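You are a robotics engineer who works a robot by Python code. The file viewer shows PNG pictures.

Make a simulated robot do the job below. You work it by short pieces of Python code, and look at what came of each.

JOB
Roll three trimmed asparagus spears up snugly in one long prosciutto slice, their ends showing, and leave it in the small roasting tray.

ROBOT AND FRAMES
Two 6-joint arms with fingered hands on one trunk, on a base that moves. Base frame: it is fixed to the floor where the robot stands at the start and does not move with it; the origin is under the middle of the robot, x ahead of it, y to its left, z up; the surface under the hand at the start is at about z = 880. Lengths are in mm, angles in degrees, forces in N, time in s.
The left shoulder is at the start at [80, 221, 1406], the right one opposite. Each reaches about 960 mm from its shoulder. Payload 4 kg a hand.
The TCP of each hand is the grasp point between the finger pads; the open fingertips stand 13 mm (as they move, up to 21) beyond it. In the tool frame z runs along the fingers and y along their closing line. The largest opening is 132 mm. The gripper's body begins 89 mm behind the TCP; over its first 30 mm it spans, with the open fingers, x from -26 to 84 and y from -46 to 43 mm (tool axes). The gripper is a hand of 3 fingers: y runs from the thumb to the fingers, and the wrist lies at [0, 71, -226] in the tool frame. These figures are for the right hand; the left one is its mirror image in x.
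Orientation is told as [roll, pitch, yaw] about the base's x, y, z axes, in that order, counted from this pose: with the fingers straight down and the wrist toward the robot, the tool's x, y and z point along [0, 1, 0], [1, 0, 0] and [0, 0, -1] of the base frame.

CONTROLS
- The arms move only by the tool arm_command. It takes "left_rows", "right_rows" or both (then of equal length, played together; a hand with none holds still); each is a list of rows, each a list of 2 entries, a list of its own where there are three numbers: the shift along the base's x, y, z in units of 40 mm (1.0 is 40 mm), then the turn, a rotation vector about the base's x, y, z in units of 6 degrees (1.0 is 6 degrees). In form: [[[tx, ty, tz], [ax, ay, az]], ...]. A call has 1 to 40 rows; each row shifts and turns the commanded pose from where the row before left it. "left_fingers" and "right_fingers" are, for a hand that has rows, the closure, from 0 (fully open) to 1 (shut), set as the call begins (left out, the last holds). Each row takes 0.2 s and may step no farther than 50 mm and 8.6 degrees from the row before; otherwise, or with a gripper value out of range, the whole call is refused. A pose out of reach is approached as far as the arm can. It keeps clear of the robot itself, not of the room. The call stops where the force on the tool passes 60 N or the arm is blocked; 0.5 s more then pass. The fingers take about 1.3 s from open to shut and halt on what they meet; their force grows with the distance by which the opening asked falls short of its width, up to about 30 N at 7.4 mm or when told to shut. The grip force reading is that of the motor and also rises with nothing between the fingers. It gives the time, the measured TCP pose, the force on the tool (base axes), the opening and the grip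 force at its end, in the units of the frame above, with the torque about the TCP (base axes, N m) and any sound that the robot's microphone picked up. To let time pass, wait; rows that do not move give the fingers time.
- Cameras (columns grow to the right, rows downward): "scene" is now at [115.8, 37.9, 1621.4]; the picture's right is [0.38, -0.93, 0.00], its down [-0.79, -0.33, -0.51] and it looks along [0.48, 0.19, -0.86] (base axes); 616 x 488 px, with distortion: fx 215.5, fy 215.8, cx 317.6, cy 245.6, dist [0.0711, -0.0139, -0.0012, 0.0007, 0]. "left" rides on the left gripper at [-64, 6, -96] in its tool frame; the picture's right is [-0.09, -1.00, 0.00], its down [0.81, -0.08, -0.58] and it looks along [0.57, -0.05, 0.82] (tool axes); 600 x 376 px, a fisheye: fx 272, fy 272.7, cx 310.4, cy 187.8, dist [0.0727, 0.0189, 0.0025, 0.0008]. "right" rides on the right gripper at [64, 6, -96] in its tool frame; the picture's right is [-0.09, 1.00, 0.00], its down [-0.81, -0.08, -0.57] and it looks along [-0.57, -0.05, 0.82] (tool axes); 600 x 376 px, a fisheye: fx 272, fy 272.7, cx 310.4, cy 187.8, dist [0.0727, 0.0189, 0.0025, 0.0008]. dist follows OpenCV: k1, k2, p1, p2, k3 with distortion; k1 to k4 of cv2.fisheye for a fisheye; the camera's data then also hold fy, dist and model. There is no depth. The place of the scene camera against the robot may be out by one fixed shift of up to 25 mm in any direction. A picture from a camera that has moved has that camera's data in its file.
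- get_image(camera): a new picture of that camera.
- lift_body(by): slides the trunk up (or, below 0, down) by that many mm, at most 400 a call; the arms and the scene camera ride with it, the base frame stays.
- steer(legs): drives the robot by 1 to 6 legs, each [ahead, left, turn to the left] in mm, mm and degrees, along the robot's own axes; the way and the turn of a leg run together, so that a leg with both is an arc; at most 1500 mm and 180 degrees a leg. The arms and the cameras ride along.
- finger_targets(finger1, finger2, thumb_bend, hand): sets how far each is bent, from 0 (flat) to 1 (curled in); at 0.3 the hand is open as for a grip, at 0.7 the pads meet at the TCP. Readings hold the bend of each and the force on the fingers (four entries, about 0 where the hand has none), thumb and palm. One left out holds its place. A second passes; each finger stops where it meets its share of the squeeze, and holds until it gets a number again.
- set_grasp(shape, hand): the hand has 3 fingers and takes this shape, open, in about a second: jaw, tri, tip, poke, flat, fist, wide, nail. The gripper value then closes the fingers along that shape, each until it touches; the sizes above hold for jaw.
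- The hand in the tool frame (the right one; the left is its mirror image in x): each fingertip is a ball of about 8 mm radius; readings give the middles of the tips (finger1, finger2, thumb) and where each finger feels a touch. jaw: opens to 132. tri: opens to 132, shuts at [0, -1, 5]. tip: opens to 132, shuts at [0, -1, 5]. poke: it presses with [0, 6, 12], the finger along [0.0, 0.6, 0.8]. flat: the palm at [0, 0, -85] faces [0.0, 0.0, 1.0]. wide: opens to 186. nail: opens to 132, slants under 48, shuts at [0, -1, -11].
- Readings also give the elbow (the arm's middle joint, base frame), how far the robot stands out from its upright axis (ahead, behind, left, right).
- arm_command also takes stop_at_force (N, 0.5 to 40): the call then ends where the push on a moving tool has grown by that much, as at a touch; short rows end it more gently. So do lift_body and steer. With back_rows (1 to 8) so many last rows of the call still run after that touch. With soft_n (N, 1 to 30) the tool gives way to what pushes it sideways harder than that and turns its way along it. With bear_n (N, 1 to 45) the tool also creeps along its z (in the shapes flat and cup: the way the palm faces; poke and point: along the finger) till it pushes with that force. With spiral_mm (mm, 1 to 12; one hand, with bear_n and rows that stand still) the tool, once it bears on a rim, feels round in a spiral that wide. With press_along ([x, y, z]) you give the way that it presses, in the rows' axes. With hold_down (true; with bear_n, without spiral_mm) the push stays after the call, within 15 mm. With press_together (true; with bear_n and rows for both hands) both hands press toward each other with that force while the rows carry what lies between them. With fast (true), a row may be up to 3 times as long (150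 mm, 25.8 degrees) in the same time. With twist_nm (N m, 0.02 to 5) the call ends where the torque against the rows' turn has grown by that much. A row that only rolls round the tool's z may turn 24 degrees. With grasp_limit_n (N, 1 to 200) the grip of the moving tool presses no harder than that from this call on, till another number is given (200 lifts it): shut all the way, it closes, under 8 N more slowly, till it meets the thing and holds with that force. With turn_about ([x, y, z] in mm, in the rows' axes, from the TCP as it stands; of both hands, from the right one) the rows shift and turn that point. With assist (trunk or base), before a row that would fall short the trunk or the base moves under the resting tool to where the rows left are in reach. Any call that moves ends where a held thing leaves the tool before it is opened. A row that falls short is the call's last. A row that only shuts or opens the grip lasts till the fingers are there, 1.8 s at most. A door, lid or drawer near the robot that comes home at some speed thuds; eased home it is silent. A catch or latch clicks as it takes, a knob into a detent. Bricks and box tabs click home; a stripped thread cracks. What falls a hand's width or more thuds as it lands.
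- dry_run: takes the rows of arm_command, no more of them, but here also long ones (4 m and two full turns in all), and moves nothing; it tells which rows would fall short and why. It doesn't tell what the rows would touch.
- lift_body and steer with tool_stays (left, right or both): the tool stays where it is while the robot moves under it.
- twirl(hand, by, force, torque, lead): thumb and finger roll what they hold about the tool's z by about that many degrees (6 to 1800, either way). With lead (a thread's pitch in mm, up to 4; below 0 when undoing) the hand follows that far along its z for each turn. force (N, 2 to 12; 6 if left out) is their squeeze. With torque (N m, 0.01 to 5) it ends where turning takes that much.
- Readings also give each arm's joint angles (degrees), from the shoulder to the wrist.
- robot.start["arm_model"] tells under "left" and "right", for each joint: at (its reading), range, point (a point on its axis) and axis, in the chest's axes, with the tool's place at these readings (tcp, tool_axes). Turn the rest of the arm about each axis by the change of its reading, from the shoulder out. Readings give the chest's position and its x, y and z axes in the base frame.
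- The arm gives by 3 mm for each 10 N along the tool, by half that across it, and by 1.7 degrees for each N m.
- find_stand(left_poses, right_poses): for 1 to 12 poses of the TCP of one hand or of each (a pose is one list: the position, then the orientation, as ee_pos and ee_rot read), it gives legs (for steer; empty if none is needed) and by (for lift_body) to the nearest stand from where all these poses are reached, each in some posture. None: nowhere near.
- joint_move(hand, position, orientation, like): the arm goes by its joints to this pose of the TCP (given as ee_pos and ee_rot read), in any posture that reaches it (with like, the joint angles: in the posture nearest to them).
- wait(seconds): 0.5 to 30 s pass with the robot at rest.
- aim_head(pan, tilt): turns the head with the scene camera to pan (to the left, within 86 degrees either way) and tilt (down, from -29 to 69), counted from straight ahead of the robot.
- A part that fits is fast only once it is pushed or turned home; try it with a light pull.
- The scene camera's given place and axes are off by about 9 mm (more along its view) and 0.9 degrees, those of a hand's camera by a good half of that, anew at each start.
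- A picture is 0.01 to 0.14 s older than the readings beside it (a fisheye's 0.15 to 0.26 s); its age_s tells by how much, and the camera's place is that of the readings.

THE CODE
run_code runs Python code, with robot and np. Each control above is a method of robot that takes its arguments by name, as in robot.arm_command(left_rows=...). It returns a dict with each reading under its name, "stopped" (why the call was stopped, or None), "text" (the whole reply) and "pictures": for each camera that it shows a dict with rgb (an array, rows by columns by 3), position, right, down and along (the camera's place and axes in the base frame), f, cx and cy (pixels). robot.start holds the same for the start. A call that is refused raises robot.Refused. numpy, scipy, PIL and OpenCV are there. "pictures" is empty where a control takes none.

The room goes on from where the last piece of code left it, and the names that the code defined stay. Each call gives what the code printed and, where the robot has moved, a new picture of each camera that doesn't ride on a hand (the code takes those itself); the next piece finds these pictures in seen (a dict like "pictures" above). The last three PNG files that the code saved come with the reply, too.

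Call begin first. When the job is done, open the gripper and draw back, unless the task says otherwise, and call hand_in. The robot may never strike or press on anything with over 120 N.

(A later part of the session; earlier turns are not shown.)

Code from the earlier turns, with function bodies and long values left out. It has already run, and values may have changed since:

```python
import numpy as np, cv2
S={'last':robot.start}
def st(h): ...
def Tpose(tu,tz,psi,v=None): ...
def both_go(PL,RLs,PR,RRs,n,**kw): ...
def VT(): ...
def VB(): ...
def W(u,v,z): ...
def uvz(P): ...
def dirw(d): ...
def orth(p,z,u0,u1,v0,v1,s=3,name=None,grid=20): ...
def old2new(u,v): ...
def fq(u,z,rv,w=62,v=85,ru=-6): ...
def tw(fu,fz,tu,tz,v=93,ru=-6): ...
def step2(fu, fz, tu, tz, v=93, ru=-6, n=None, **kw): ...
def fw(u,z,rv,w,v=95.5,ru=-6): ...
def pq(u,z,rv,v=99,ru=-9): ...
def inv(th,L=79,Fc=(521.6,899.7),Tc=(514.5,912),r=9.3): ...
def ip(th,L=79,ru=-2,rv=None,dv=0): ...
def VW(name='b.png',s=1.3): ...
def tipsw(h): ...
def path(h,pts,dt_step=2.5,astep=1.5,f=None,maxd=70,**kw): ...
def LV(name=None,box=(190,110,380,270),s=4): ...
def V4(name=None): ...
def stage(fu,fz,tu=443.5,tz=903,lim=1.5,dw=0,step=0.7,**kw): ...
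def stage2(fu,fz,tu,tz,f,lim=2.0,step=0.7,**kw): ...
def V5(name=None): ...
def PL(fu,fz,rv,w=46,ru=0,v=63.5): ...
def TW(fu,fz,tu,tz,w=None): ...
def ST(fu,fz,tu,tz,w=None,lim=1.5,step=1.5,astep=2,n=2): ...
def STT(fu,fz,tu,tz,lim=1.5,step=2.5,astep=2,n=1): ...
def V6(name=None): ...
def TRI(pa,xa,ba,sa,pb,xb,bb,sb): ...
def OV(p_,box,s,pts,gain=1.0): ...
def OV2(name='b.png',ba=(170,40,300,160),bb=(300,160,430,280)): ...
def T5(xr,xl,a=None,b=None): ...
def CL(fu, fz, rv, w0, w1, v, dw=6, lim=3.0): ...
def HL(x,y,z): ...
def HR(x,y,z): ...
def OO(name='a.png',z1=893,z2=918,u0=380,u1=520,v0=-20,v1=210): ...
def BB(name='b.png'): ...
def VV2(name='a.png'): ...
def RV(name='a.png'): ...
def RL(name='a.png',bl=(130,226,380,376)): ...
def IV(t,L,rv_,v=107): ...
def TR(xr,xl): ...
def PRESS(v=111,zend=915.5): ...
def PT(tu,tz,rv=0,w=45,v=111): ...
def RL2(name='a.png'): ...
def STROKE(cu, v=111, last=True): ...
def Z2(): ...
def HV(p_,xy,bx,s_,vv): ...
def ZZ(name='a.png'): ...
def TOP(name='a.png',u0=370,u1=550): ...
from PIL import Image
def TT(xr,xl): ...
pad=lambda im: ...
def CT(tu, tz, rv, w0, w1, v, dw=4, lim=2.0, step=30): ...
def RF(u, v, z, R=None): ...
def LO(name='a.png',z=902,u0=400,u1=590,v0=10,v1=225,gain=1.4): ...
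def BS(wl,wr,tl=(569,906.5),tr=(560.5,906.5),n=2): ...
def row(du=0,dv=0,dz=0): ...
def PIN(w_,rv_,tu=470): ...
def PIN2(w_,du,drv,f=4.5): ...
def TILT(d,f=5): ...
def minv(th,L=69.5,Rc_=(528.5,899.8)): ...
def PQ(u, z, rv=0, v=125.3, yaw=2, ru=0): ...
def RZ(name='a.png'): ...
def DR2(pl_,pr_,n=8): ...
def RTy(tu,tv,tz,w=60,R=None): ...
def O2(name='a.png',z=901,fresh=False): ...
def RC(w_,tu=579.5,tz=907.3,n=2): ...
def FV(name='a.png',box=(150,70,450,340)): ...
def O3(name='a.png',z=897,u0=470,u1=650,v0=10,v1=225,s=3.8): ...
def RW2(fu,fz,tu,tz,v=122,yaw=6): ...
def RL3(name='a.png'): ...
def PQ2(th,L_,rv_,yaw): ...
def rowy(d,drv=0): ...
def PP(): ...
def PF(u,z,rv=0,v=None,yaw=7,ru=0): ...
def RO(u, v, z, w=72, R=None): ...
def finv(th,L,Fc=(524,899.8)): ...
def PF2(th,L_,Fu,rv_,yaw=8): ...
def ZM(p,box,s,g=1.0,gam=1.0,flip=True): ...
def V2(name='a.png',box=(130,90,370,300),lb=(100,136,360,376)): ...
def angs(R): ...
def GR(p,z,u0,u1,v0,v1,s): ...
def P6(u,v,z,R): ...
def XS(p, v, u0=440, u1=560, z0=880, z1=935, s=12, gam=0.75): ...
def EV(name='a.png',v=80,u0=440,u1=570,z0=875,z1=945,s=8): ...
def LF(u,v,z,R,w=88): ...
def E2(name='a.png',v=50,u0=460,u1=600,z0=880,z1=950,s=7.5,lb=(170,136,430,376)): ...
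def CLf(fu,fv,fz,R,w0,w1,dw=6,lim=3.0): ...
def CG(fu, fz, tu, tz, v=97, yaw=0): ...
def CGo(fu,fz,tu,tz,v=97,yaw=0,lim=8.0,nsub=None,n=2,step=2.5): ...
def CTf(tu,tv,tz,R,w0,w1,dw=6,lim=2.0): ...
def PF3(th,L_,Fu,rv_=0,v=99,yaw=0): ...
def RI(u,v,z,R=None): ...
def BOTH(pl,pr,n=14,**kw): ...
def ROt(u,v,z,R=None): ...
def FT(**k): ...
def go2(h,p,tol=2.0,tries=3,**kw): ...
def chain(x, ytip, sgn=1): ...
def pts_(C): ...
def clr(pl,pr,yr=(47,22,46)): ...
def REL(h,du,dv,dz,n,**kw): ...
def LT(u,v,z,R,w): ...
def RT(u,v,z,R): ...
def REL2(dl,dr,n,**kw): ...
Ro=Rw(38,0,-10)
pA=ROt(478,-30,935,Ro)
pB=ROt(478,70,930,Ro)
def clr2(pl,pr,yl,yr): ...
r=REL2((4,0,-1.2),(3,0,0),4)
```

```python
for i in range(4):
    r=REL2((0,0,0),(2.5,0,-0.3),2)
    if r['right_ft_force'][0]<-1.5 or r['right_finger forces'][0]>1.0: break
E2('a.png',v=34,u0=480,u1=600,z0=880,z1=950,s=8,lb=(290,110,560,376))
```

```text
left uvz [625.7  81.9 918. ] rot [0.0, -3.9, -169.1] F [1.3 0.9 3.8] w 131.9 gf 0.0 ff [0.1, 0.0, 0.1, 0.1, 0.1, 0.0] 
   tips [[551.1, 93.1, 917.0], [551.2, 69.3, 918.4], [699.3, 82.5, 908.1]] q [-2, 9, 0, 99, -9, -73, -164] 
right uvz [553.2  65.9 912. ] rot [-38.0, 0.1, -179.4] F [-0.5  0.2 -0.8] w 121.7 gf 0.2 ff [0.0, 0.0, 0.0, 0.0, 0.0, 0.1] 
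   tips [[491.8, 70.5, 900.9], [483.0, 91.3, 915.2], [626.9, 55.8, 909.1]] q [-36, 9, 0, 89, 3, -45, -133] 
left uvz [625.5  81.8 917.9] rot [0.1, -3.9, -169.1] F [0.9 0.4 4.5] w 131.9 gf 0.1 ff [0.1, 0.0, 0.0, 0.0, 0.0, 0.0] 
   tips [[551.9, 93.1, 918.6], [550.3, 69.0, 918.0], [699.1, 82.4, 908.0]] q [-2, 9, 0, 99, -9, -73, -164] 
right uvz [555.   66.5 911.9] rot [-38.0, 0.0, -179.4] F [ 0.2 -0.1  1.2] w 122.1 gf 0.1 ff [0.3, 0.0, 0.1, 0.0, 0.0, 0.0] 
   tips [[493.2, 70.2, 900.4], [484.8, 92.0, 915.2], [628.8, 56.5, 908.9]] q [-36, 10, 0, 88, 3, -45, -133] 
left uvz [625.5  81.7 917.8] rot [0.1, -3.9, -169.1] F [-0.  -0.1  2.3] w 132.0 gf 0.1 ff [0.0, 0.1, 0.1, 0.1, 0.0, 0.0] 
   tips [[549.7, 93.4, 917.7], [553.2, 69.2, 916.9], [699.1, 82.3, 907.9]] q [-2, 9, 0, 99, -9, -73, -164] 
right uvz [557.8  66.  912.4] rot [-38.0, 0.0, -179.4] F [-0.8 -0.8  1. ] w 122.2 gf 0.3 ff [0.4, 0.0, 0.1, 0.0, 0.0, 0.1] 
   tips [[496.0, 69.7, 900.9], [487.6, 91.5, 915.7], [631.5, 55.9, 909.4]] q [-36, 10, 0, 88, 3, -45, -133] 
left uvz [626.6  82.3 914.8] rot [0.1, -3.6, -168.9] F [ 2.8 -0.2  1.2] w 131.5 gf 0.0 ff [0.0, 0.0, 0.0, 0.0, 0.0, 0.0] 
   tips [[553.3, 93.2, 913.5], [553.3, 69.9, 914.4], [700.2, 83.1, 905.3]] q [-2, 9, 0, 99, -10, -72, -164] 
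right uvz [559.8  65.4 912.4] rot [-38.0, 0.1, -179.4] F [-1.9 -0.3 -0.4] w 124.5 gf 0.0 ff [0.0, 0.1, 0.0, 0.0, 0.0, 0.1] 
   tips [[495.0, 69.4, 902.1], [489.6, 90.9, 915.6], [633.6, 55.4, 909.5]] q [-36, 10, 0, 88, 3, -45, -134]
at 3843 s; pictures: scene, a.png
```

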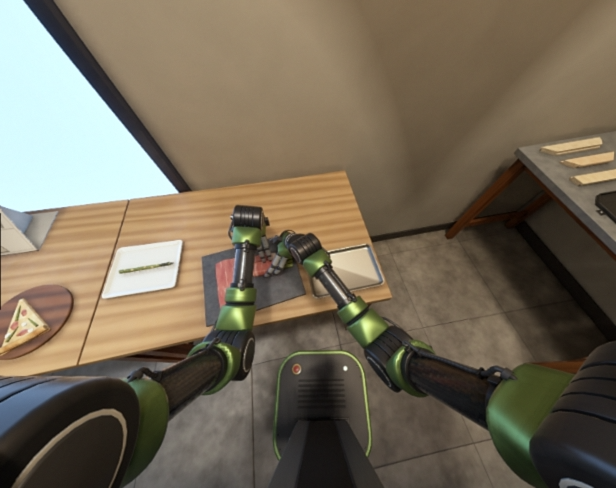

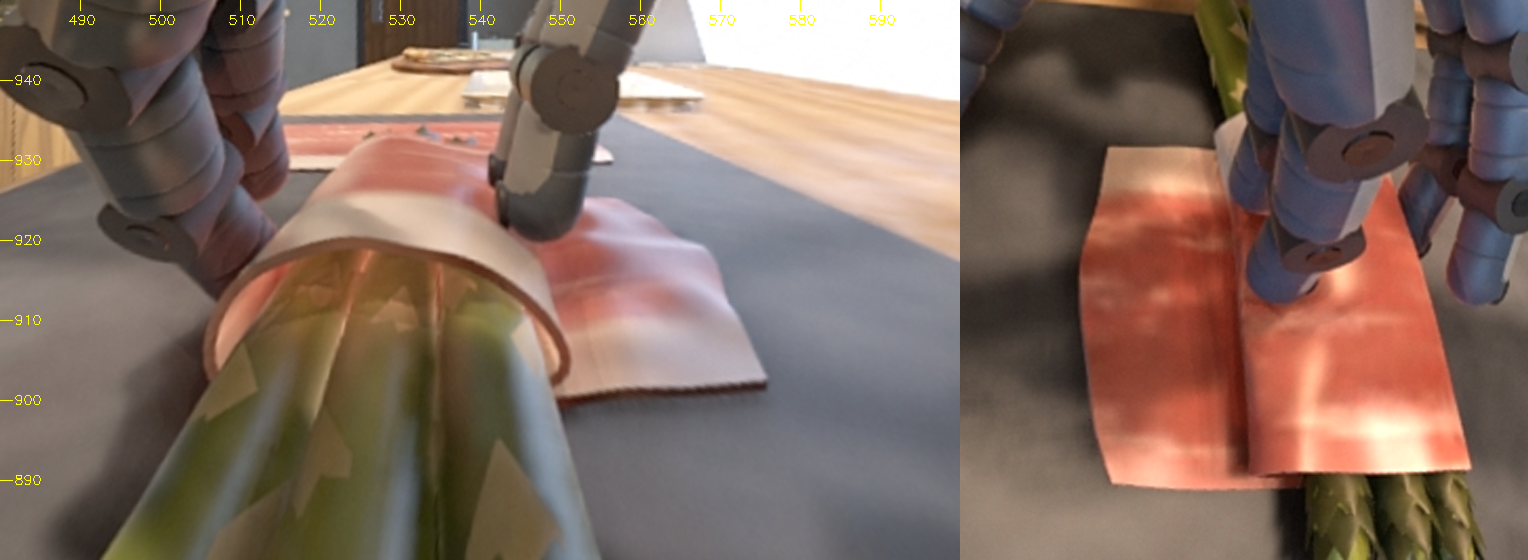

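```python
r=REL2((0,0,0),(0.3,0,5),4)
r=REL2((0,0,0),(1.5,0,5),4)
E2('a.png',v=34,u0=480,u1=600,z0=880,z1=950,s=8,lb=(290,110,560,376))
```

```text
left uvz [626.9  81.9 914.6] rot [0.1, -3.6, -169.0] F [3.1 0.6 2.4] w 131.8 gf 0.2 ff [0.0, 0.1, 0.1, 0.0, 0.0, 0.0] 
   tips [[552.8, 93.1, 915.4], [552.6, 69.2, 912.9], [700.5, 82.6, 905.1]] q [-3, 9, 0, 99, -10, -72, -164] 
right uvz [560.2  64.4 915.9] rot [-38.0, 0.1, -179.4] F [-1.   0.5  0. ] w 125.2 gf 0.2 ff [0.0, 0.1, 0.1, 0.0, 0.0, 0.0] 
   tips [[495.9, 69.1, 904.5], [490.0, 89.9, 919.1], [634.0, 54.4, 913.0]] q [-36, 10, 0, 88, 3, -45, -134] 
left uvz [627.   82.  914.5] rot [0.1, -3.6, -169.0] F [3.2 0.1 2.2] w 131.6 gf 0.0 ff [0.1, 0.0, 0.1, 0.0, 0.0, 0.0] 
   tips [[552.9, 93.2, 915.3], [552.7, 68.9, 914.0], [700.7, 82.7, 905.0]] q [-3, 9, 0, 99, -10, -72, -164] 
right uvz [561.9  65.1 920.5] rot [-38.0, 0.1, -179.4] F [-1.3 -1.   0.6] w 125.7 gf 0.0 ff [0.1, 0.0, 0.0, 0.0, 0.0, 0.0] 
   tips [[497.5, 69.7, 909.1], [491.7, 90.5, 923.7], [635.6, 55.0, 917.6]] q [-36, 10, 0, 89, 3, -46, -134]
at 3846 s; pictures: scene, a.png
```

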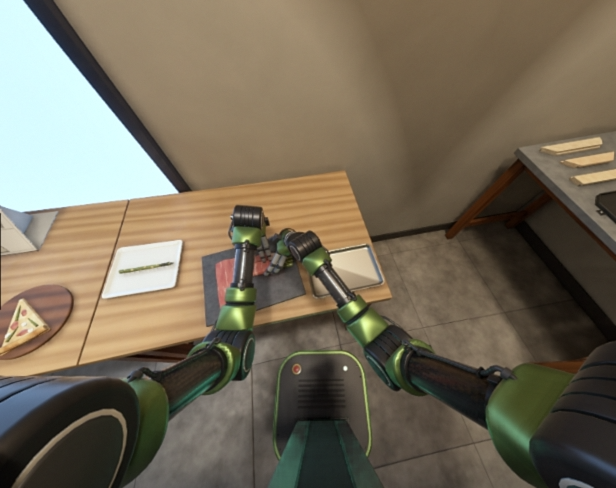

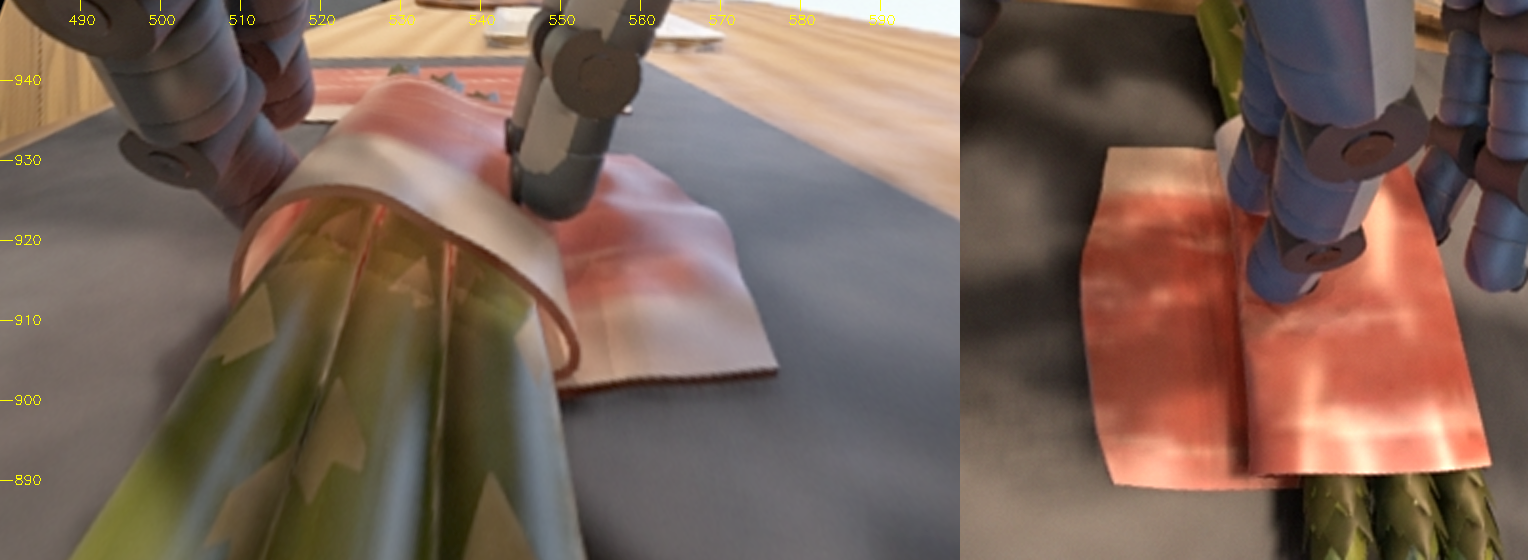

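```python
a=S['R']['rgb']; b=S['L']['rgb']
Image.fromarray(a).resize((1200,752),Image.BICUBIC).save('a.png')
Image.fromarray(np.clip(b[0:150,40:260]*1.5,0,255).astype(np.uint8)).resize((1100,750),Image.BICUBIC).save('b.png')
```

```text
at 3846 s; pictures: a.png, b.png
```

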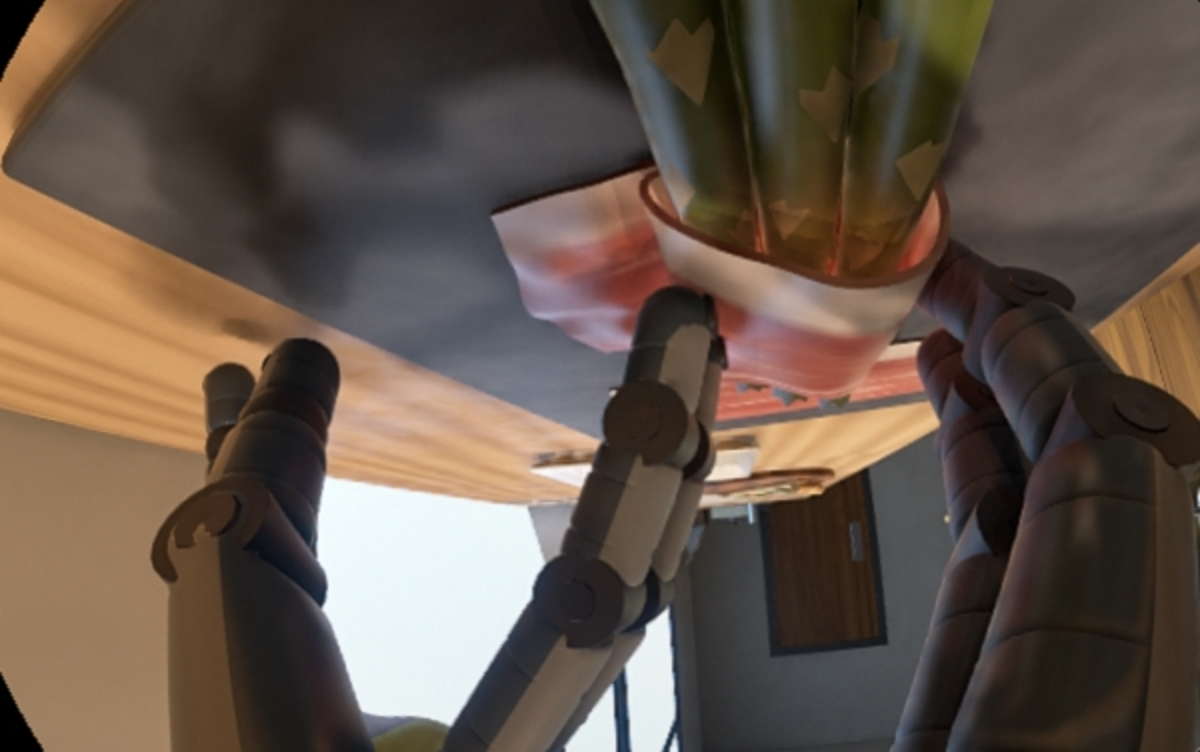

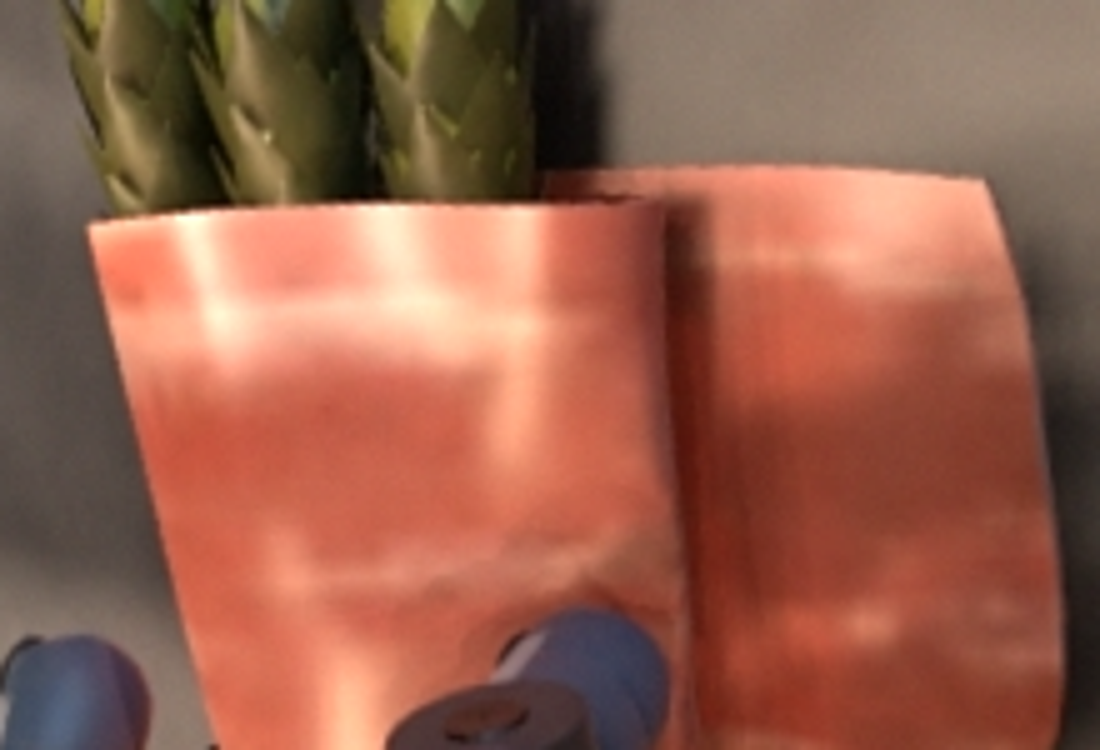

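```python
r=REL2((0,0,0),(3.5,0,7),6)
E2('a.png',v=34,u0=480,u1=600,z0=880,z1=960,s=8,lb=(290,110,560,376))
```

```text
left uvz [626.3  80.4 915.7] rot [0.1, -3.6, -168.9] F [2.9 0.8 1.9] w 131.4 gf 0.0 ff [0.1, 0.0, 0.0, 0.0, 0.0, 0.0] 
   tips [[552.2, 91.5, 916.5], [552.1, 68.1, 915.2], [700.0, 81.2, 906.2]] q [-3, 9, 0, 99, -10, -72, -164] 
right uvz [565.7  65.5 928.4] rot [-38.0, 0.0, -179.4] F [-2.3  0.   0.8] w 126.0 gf 0.0 ff [0.0, 0.0, 0.1, 0.1, 0.1, 0.0] 
   tips [[499.1, 69.5, 918.6], [495.5, 90.9, 931.7], [639.5, 55.4, 925.4]] q [-36, 11, 0, 89, 4, -47, -134]
at 3853 s; pictures: scene, a.png
```

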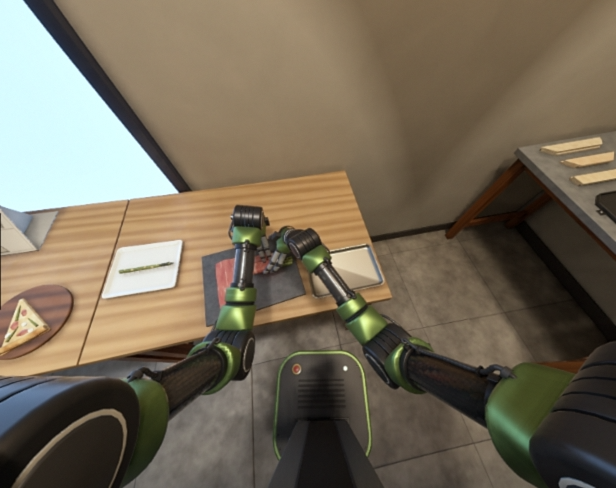

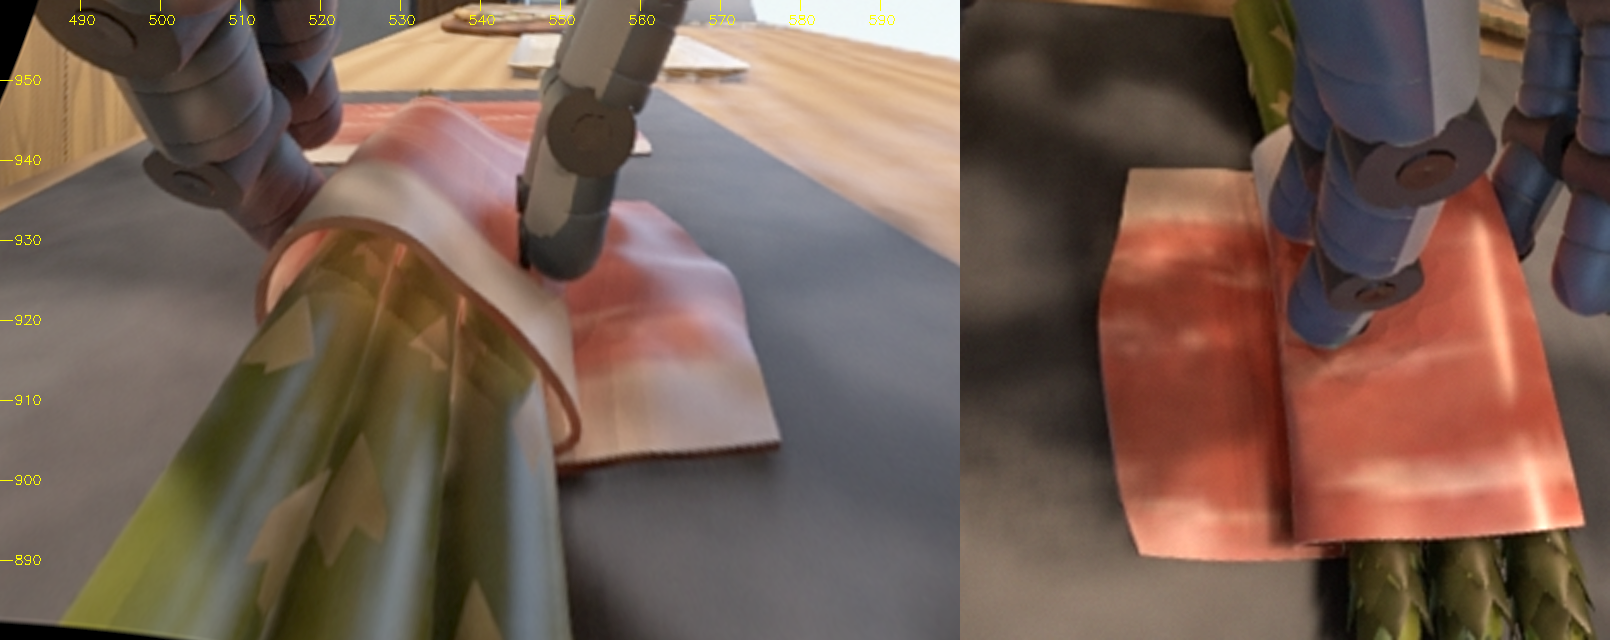

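```python
r=REL2((0,0,0),(2.5,0,-3),3)
r=REL2((0,0,0),(2,0,-3),3)
E2('a.png',v=34,u0=480,u1=600,z0=880,z1=960,s=8,lb=(290,110,560,376))
```

```text
left uvz [626.4  80.1 916.4] rot [0.1, -3.7, -169.0] F [1.7 0.1 3.6] w 131.7 gf 0.0 ff [0.1, 0.1, 0.0, 0.1, 0.1, 0.1] 
   tips [[552.3, 91.4, 917.4], [552.1, 68.0, 916.0], [700.0, 80.9, 906.7]] q [-3, 9, 0, 99, -10, -72, -164] 
right uvz [569.2  64.7 926.2] rot [-38.0, -0.1, -179.4] F [-3.4 -0.2  1.2] w 127.5 gf 0.0 ff [0.1, 0.1, 0.1, 0.1, 0.0, 0.0] 
   tips [[501.3, 69.0, 916.3], [499.0, 90.2, 929.6], [643.0, 54.6, 923.0]] q [-36, 11, 0, 88, 4, -47, -134] 
left uvz [626.6  80.1 916.3] rot [0.1, -3.7, -169.0] F [ 2.7 -0.2  3. ] w 131.6 gf 0.2 ff [0.1, 0.0, 0.0, 0.0, 0.0, 0.0] 
   tips [[552.5, 91.4, 917.3], [552.3, 68.0, 915.9], [700.2, 80.8, 906.6]] q [-3, 9, 0, 99, -10, -72, -164] 
right uvz [570.2  65.6 922.1] rot [-38.0, -0.1, -179.4] F [-2.5 -0.   0.7] w 127.6 gf 0.1 ff [0.0, 0.1, 0.0, 0.1, 0.0, 0.0] 
   tips [[502.3, 70.0, 912.2], [500.0, 91.1, 925.5], [644.0, 55.6, 918.9]] q [-36, 12, 0, 87, 4, -46, -134]
at 3856 s; pictures: scene, a.png
```

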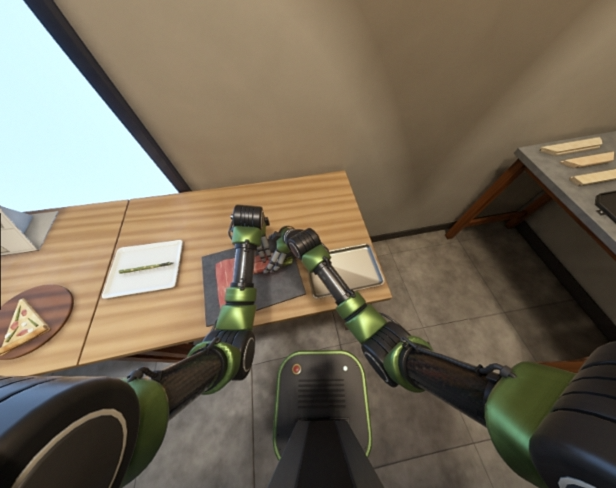

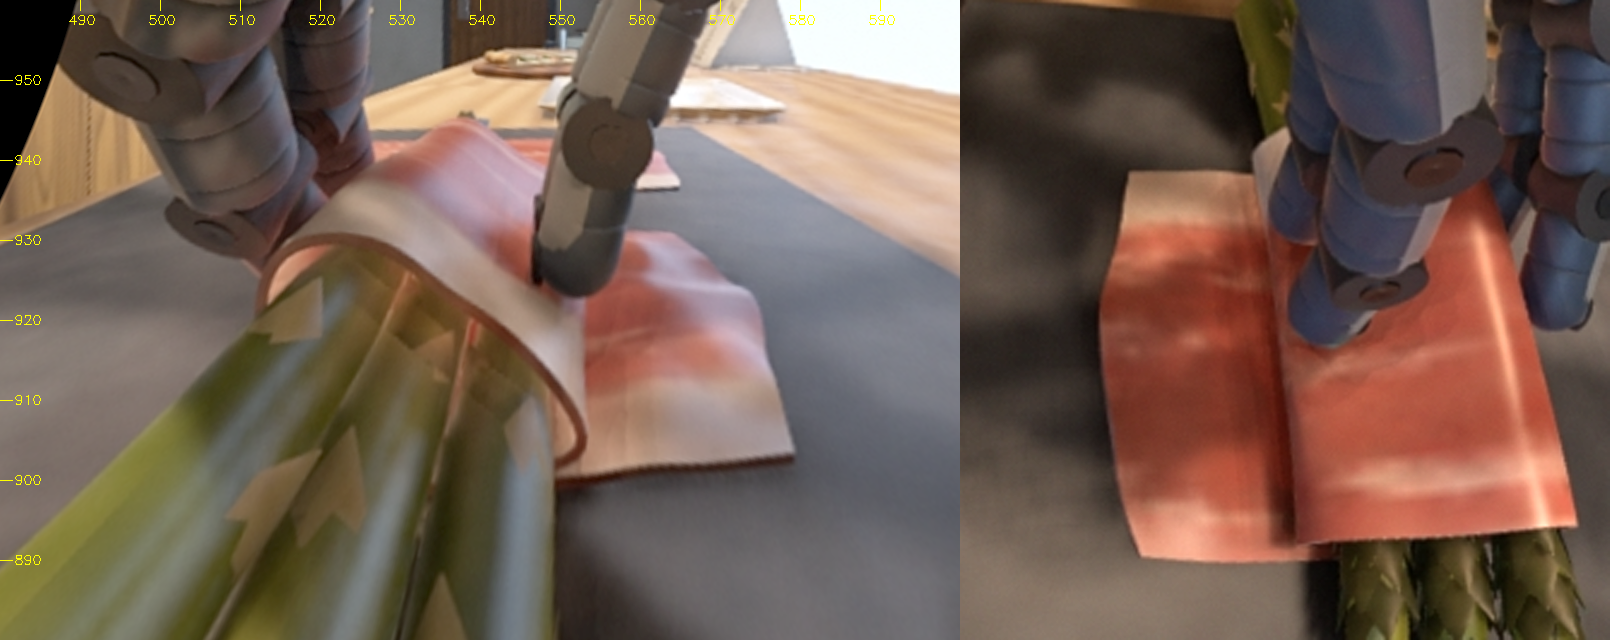

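```python
r=REL2((0,0,0),(1.5,0,-3),3)
r=REL2((0,0,0),(1.5,0,-3),3)
E2('a.png',v=34,u0=480,u1=600,z0=880,z1=960,s=8,lb=(290,110,560,376))
```

```text
left uvz [626.2  80.2 916.1] rot [0.1, -3.8, -169.0] F [0.1 0.1 2.1] w 131.7 gf 0.0 ff [0.0, 0.1, 0.0, 0.1, 0.1, 0.0] 
   tips [[552.5, 91.0, 914.7], [551.4, 67.0, 915.7], [699.8, 80.9, 906.3]] q [-3, 9, 0, 99, -10, -72, -164] 
right uvz [571.9  66.  920.2] rot [-38.0, 0.1, -179.4] F [-0.1 -0.4 -0.6] w 123.1 gf 0.1 ff [0.0, 0.0, 0.0, 0.1, 0.1, 0.1] 
   tips [[508.5, 70.2, 909.7], [501.7, 91.5, 923.4], [645.7, 56.0, 917.3]] q [-36, 12, 0, 86, 4, -46, -134] 
left uvz [626.6  80.4 916.1] rot [0.2, -3.7, -169.0] F [ 1.1 -0.1  2.5] w 131.8 gf 0.1 ff [0.0, 0.1, 0.0, 0.0, 0.0, 0.0] 
   tips [[552.7, 92.5, 915.4], [553.3, 67.5, 914.5], [700.3, 81.1, 906.4]] q [-2, 9, 0, 99, -10, -72, -164] 
right uvz [574.9  65.5 916.8] rot [-38.0, 0.1, -179.4] F [-1.2 -0.4 -0.4] w 123.9 gf 0.1 ff [0.0, 0.0, 0.1, 0.1, 0.1, 0.0] 
   tips [[511.5, 69.6, 906.3], [504.8, 90.9, 920.0], [648.7, 55.4, 913.9]] q [-35, 12, 0, 86, 4, -45, -135]
at 3859 s; pictures: scene, a.png
```

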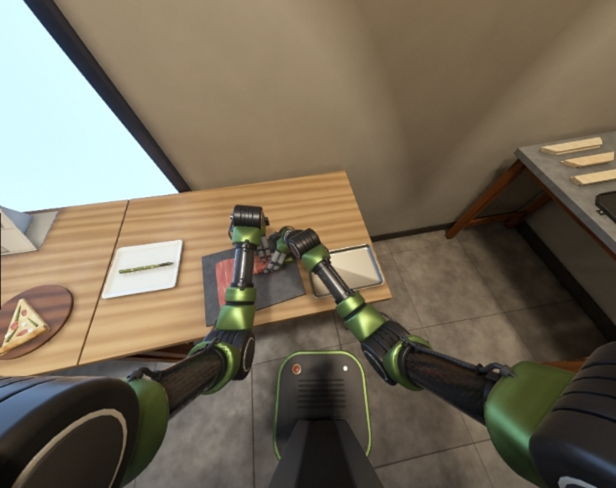

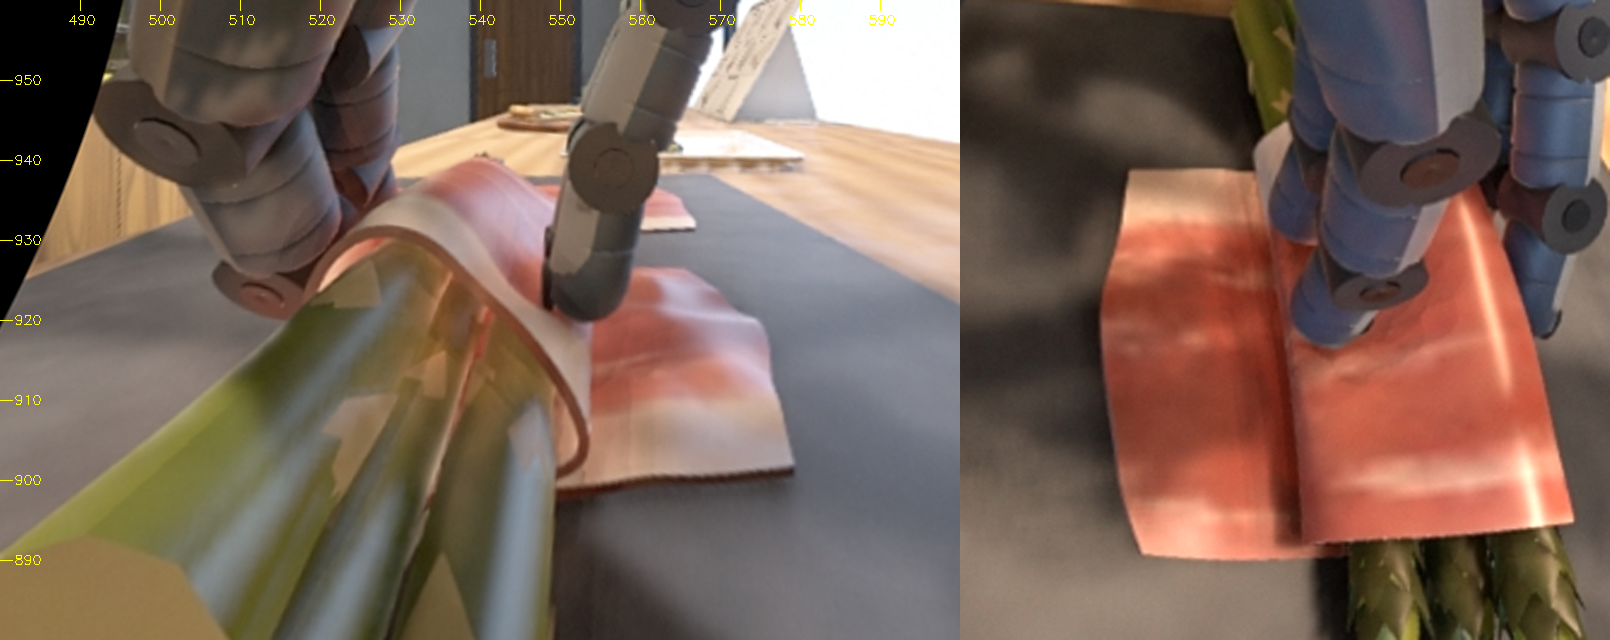

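```python
r=REL2((0,0,0),(-4.5,0,0),4)
r=REL2((0,0,0),(1,0,4),3)
E2('a.png',v=34,u0=480,u1=600,z0=880,z1=960,s=8,lb=(290,110,560,376))
r=REL2((0,0,0),(3,0,4),4)
E2('b.png',v=34,u0=480,u1=600,z0=880,z1=960,s=8,lb=(290,110,560,376))
```

```text
left uvz [626.5  80.6 915.7] rot [0.1, -3.7, -169.0] F [ 1.9 -0.1  1.4] w 131.9 gf 0.1 ff [0.0, 0.0, 0.1, 0.0, 0.0, 0.1] 
   tips [[552.4, 91.7, 915.2], [552.3, 67.5, 915.6], [700.1, 81.4, 906.0]] q [-2, 9, 0, 99, -10, -72, -164] 
right uvz [571.   65.2 917.1] rot [-38.0, 0.1, -179.4] F [-1.2 -0.2 -0.7] w 122.7 gf 0.1 ff [0.0, 0.0, 0.0, 0.0, 0.0, 0.0] 
   tips [[508.2, 68.7, 906.2], [500.9, 90.6, 920.3], [644.8, 55.1, 914.2]] q [-36, 12, 0, 87, 4, -45, -134] 
left uvz [626.6  80.6 915.6] rot [0.1, -3.7, -169.0] F [ 2.2 -1.1  1.8] w 131.1 gf 0.0 ff [0.1, 0.1, 0.0, 0.1, 0.0, 0.1] 
   tips [[552.4, 90.9, 915.2], [551.6, 68.0, 915.6], [700.2, 81.4, 905.9]] q [-2, 9, 0, 99, -10, -72, -164] 
right uvz [571.7  65.8 919.8] rot [-38.0, 0.1, -179.4] F [-0.2 -1.   0.2] w 122.4 gf 0.0 ff [0.0, 0.0, 0.0, 0.0, 0.0, 0.0] 
   tips [[508.9, 69.3, 908.9], [501.6, 91.2, 923.0], [645.5, 55.7, 916.9]] q [-36, 12, 0, 87, 4, -46, -134] 
left uvz [626.7  80.6 915.6] rot [0.1, -3.7, -169.0] F [ 1.7 -0.1  1.8] w 131.6 gf 0.1 ff [0.0, 0.0, 0.0, 0.1, 0.0, 0.0] 
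   tips [[552.3, 91.5, 915.2], [552.0, 68.4, 914.2], [700.3, 81.3, 905.9]] q [-2, 9, 0, 99, -10, -72, -164] 
right uvz [573.1  65.5 923.5] rot [-38.0, 0.1, -179.4] F [-0.2  0.5 -0.2] w 122.7 gf 0.0 ff [0.1, 0.0, 0.1, 0.0, 0.0, 0.0] 
   tips [[510.3, 69.1, 912.6], [502.9, 91.0, 926.7], [646.9, 55.4, 920.6]] q [-35, 12, 0, 87, 4, -46, -134]
at 3864 s; pictures: scene, a.png, b.png
```

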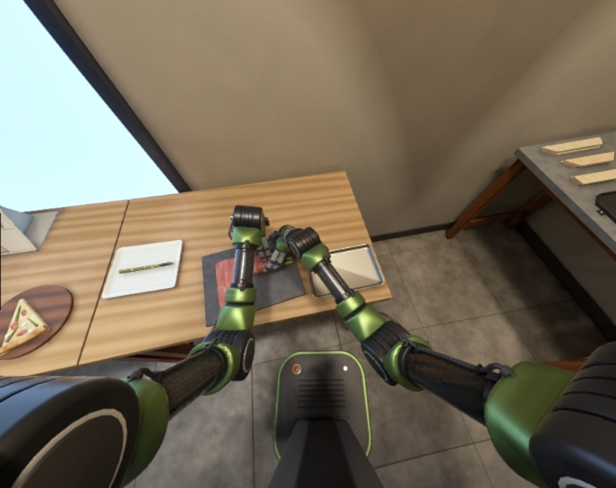

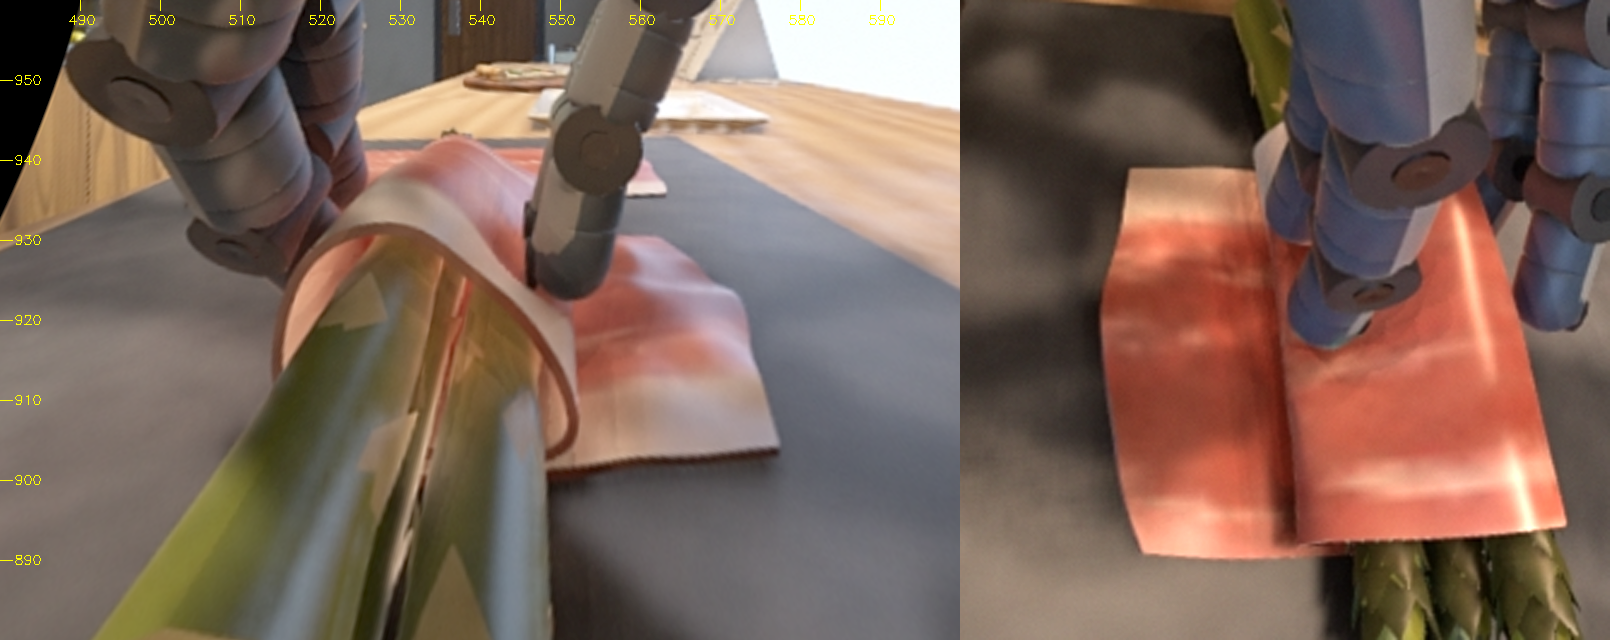

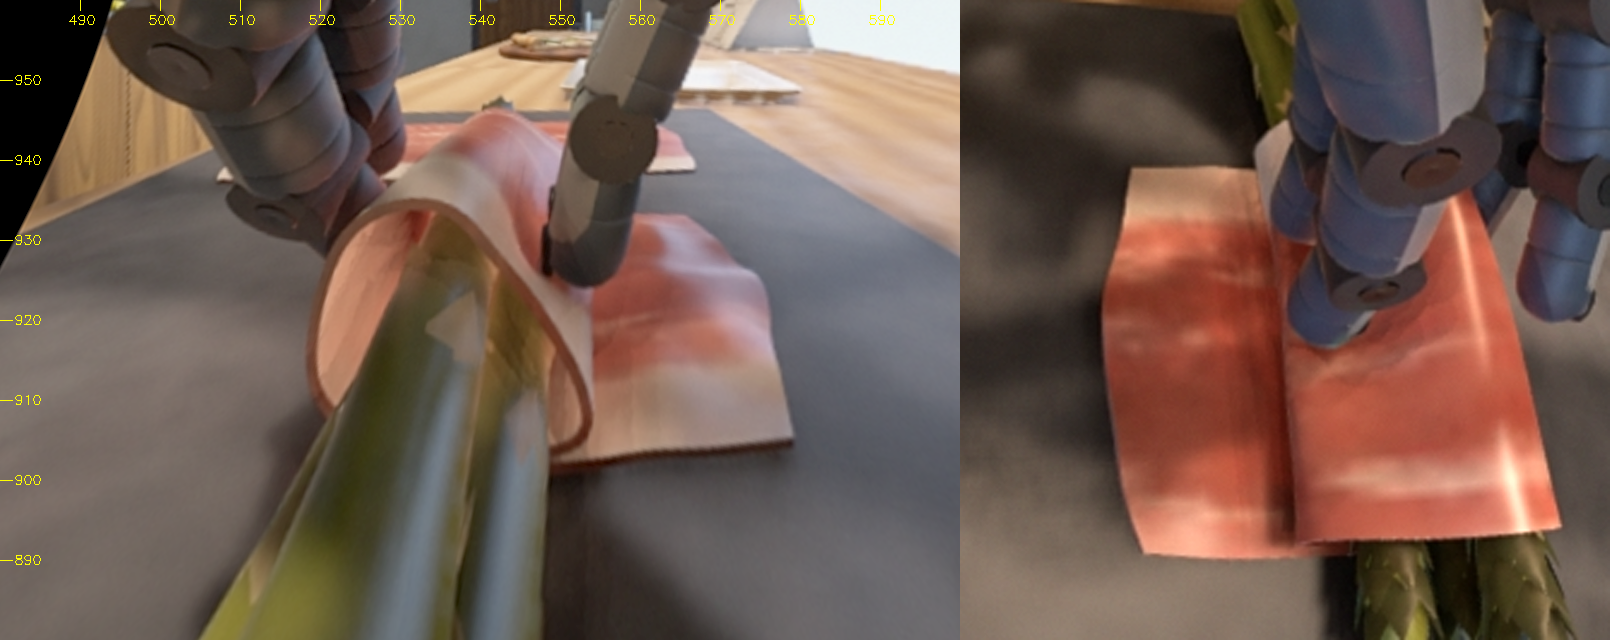

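```python
r=REL2((0,0,0),(4.5,0,3),5)
E2('a.png',v=34,u0=480,u1=600,z0=880,z1=960,s=8,lb=(290,110,560,376))
```

```text
left uvz [627.3  82.2 915.2] rot [0.1, -3.7, -169.0] F [2.3 0.1 1.3] w 131.7 gf 0.0 ff [0.0, 0.0, 0.1, 0.0, 0.0, 0.0] 
   tips [[552.9, 93.2, 914.8], [552.8, 69.1, 913.7], [700.9, 83.0, 905.5]] q [-2, 9, 0, 99, -10, -72, -164] 
right uvz [577.9  66.8 926.8] rot [-38.0, 0.0, -179.4] F [-1.7  0.5 -0.5] w 123.7 gf 0.1 ff [0.0, 0.0, 0.0, 0.0, 0.0, 0.0] 
   tips [[515.0, 70.4, 916.6], [507.8, 92.2, 930.1], [651.7, 56.7, 923.8]] q [-35, 13, 0, 87, 4, -47, -135]
at 3866 s; pictures: scene, a.png
```

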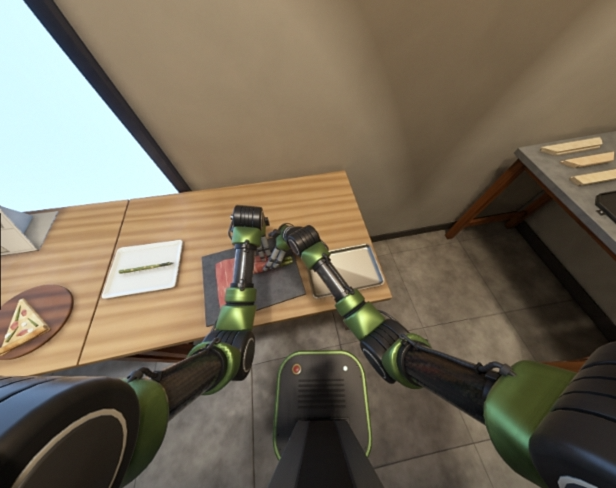

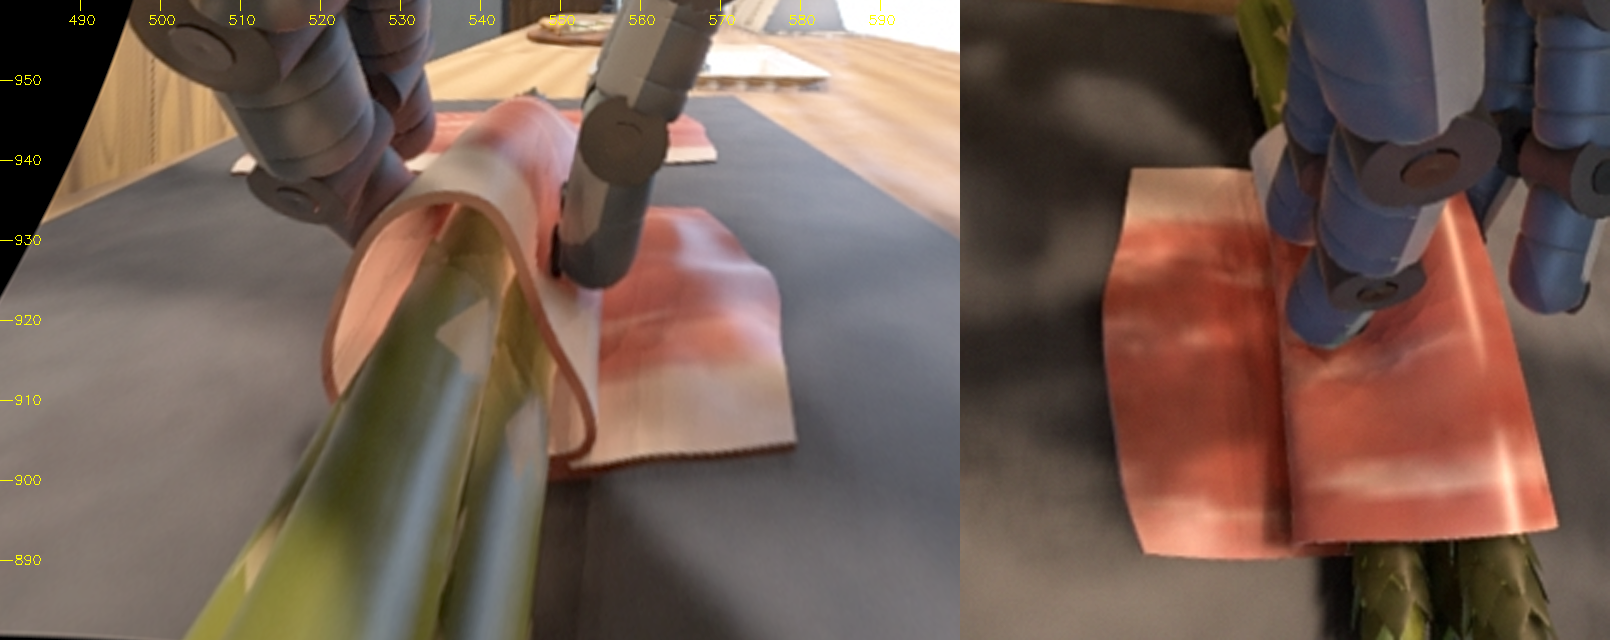

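```python
a=S['R']['rgb']; b=S['L']['rgb']
Image.fromarray(a[::-1,::-1]).resize((1200,752),Image.BICUBIC).save('a.png')
Image.fromarray(np.clip(b[0:150,40:260]*1.8,0,255).astype(np.uint8)).resize((1100,750),Image.BICUBIC).save('b.png')
```

```text
at 3866 s; pictures: a.png, b.png
```

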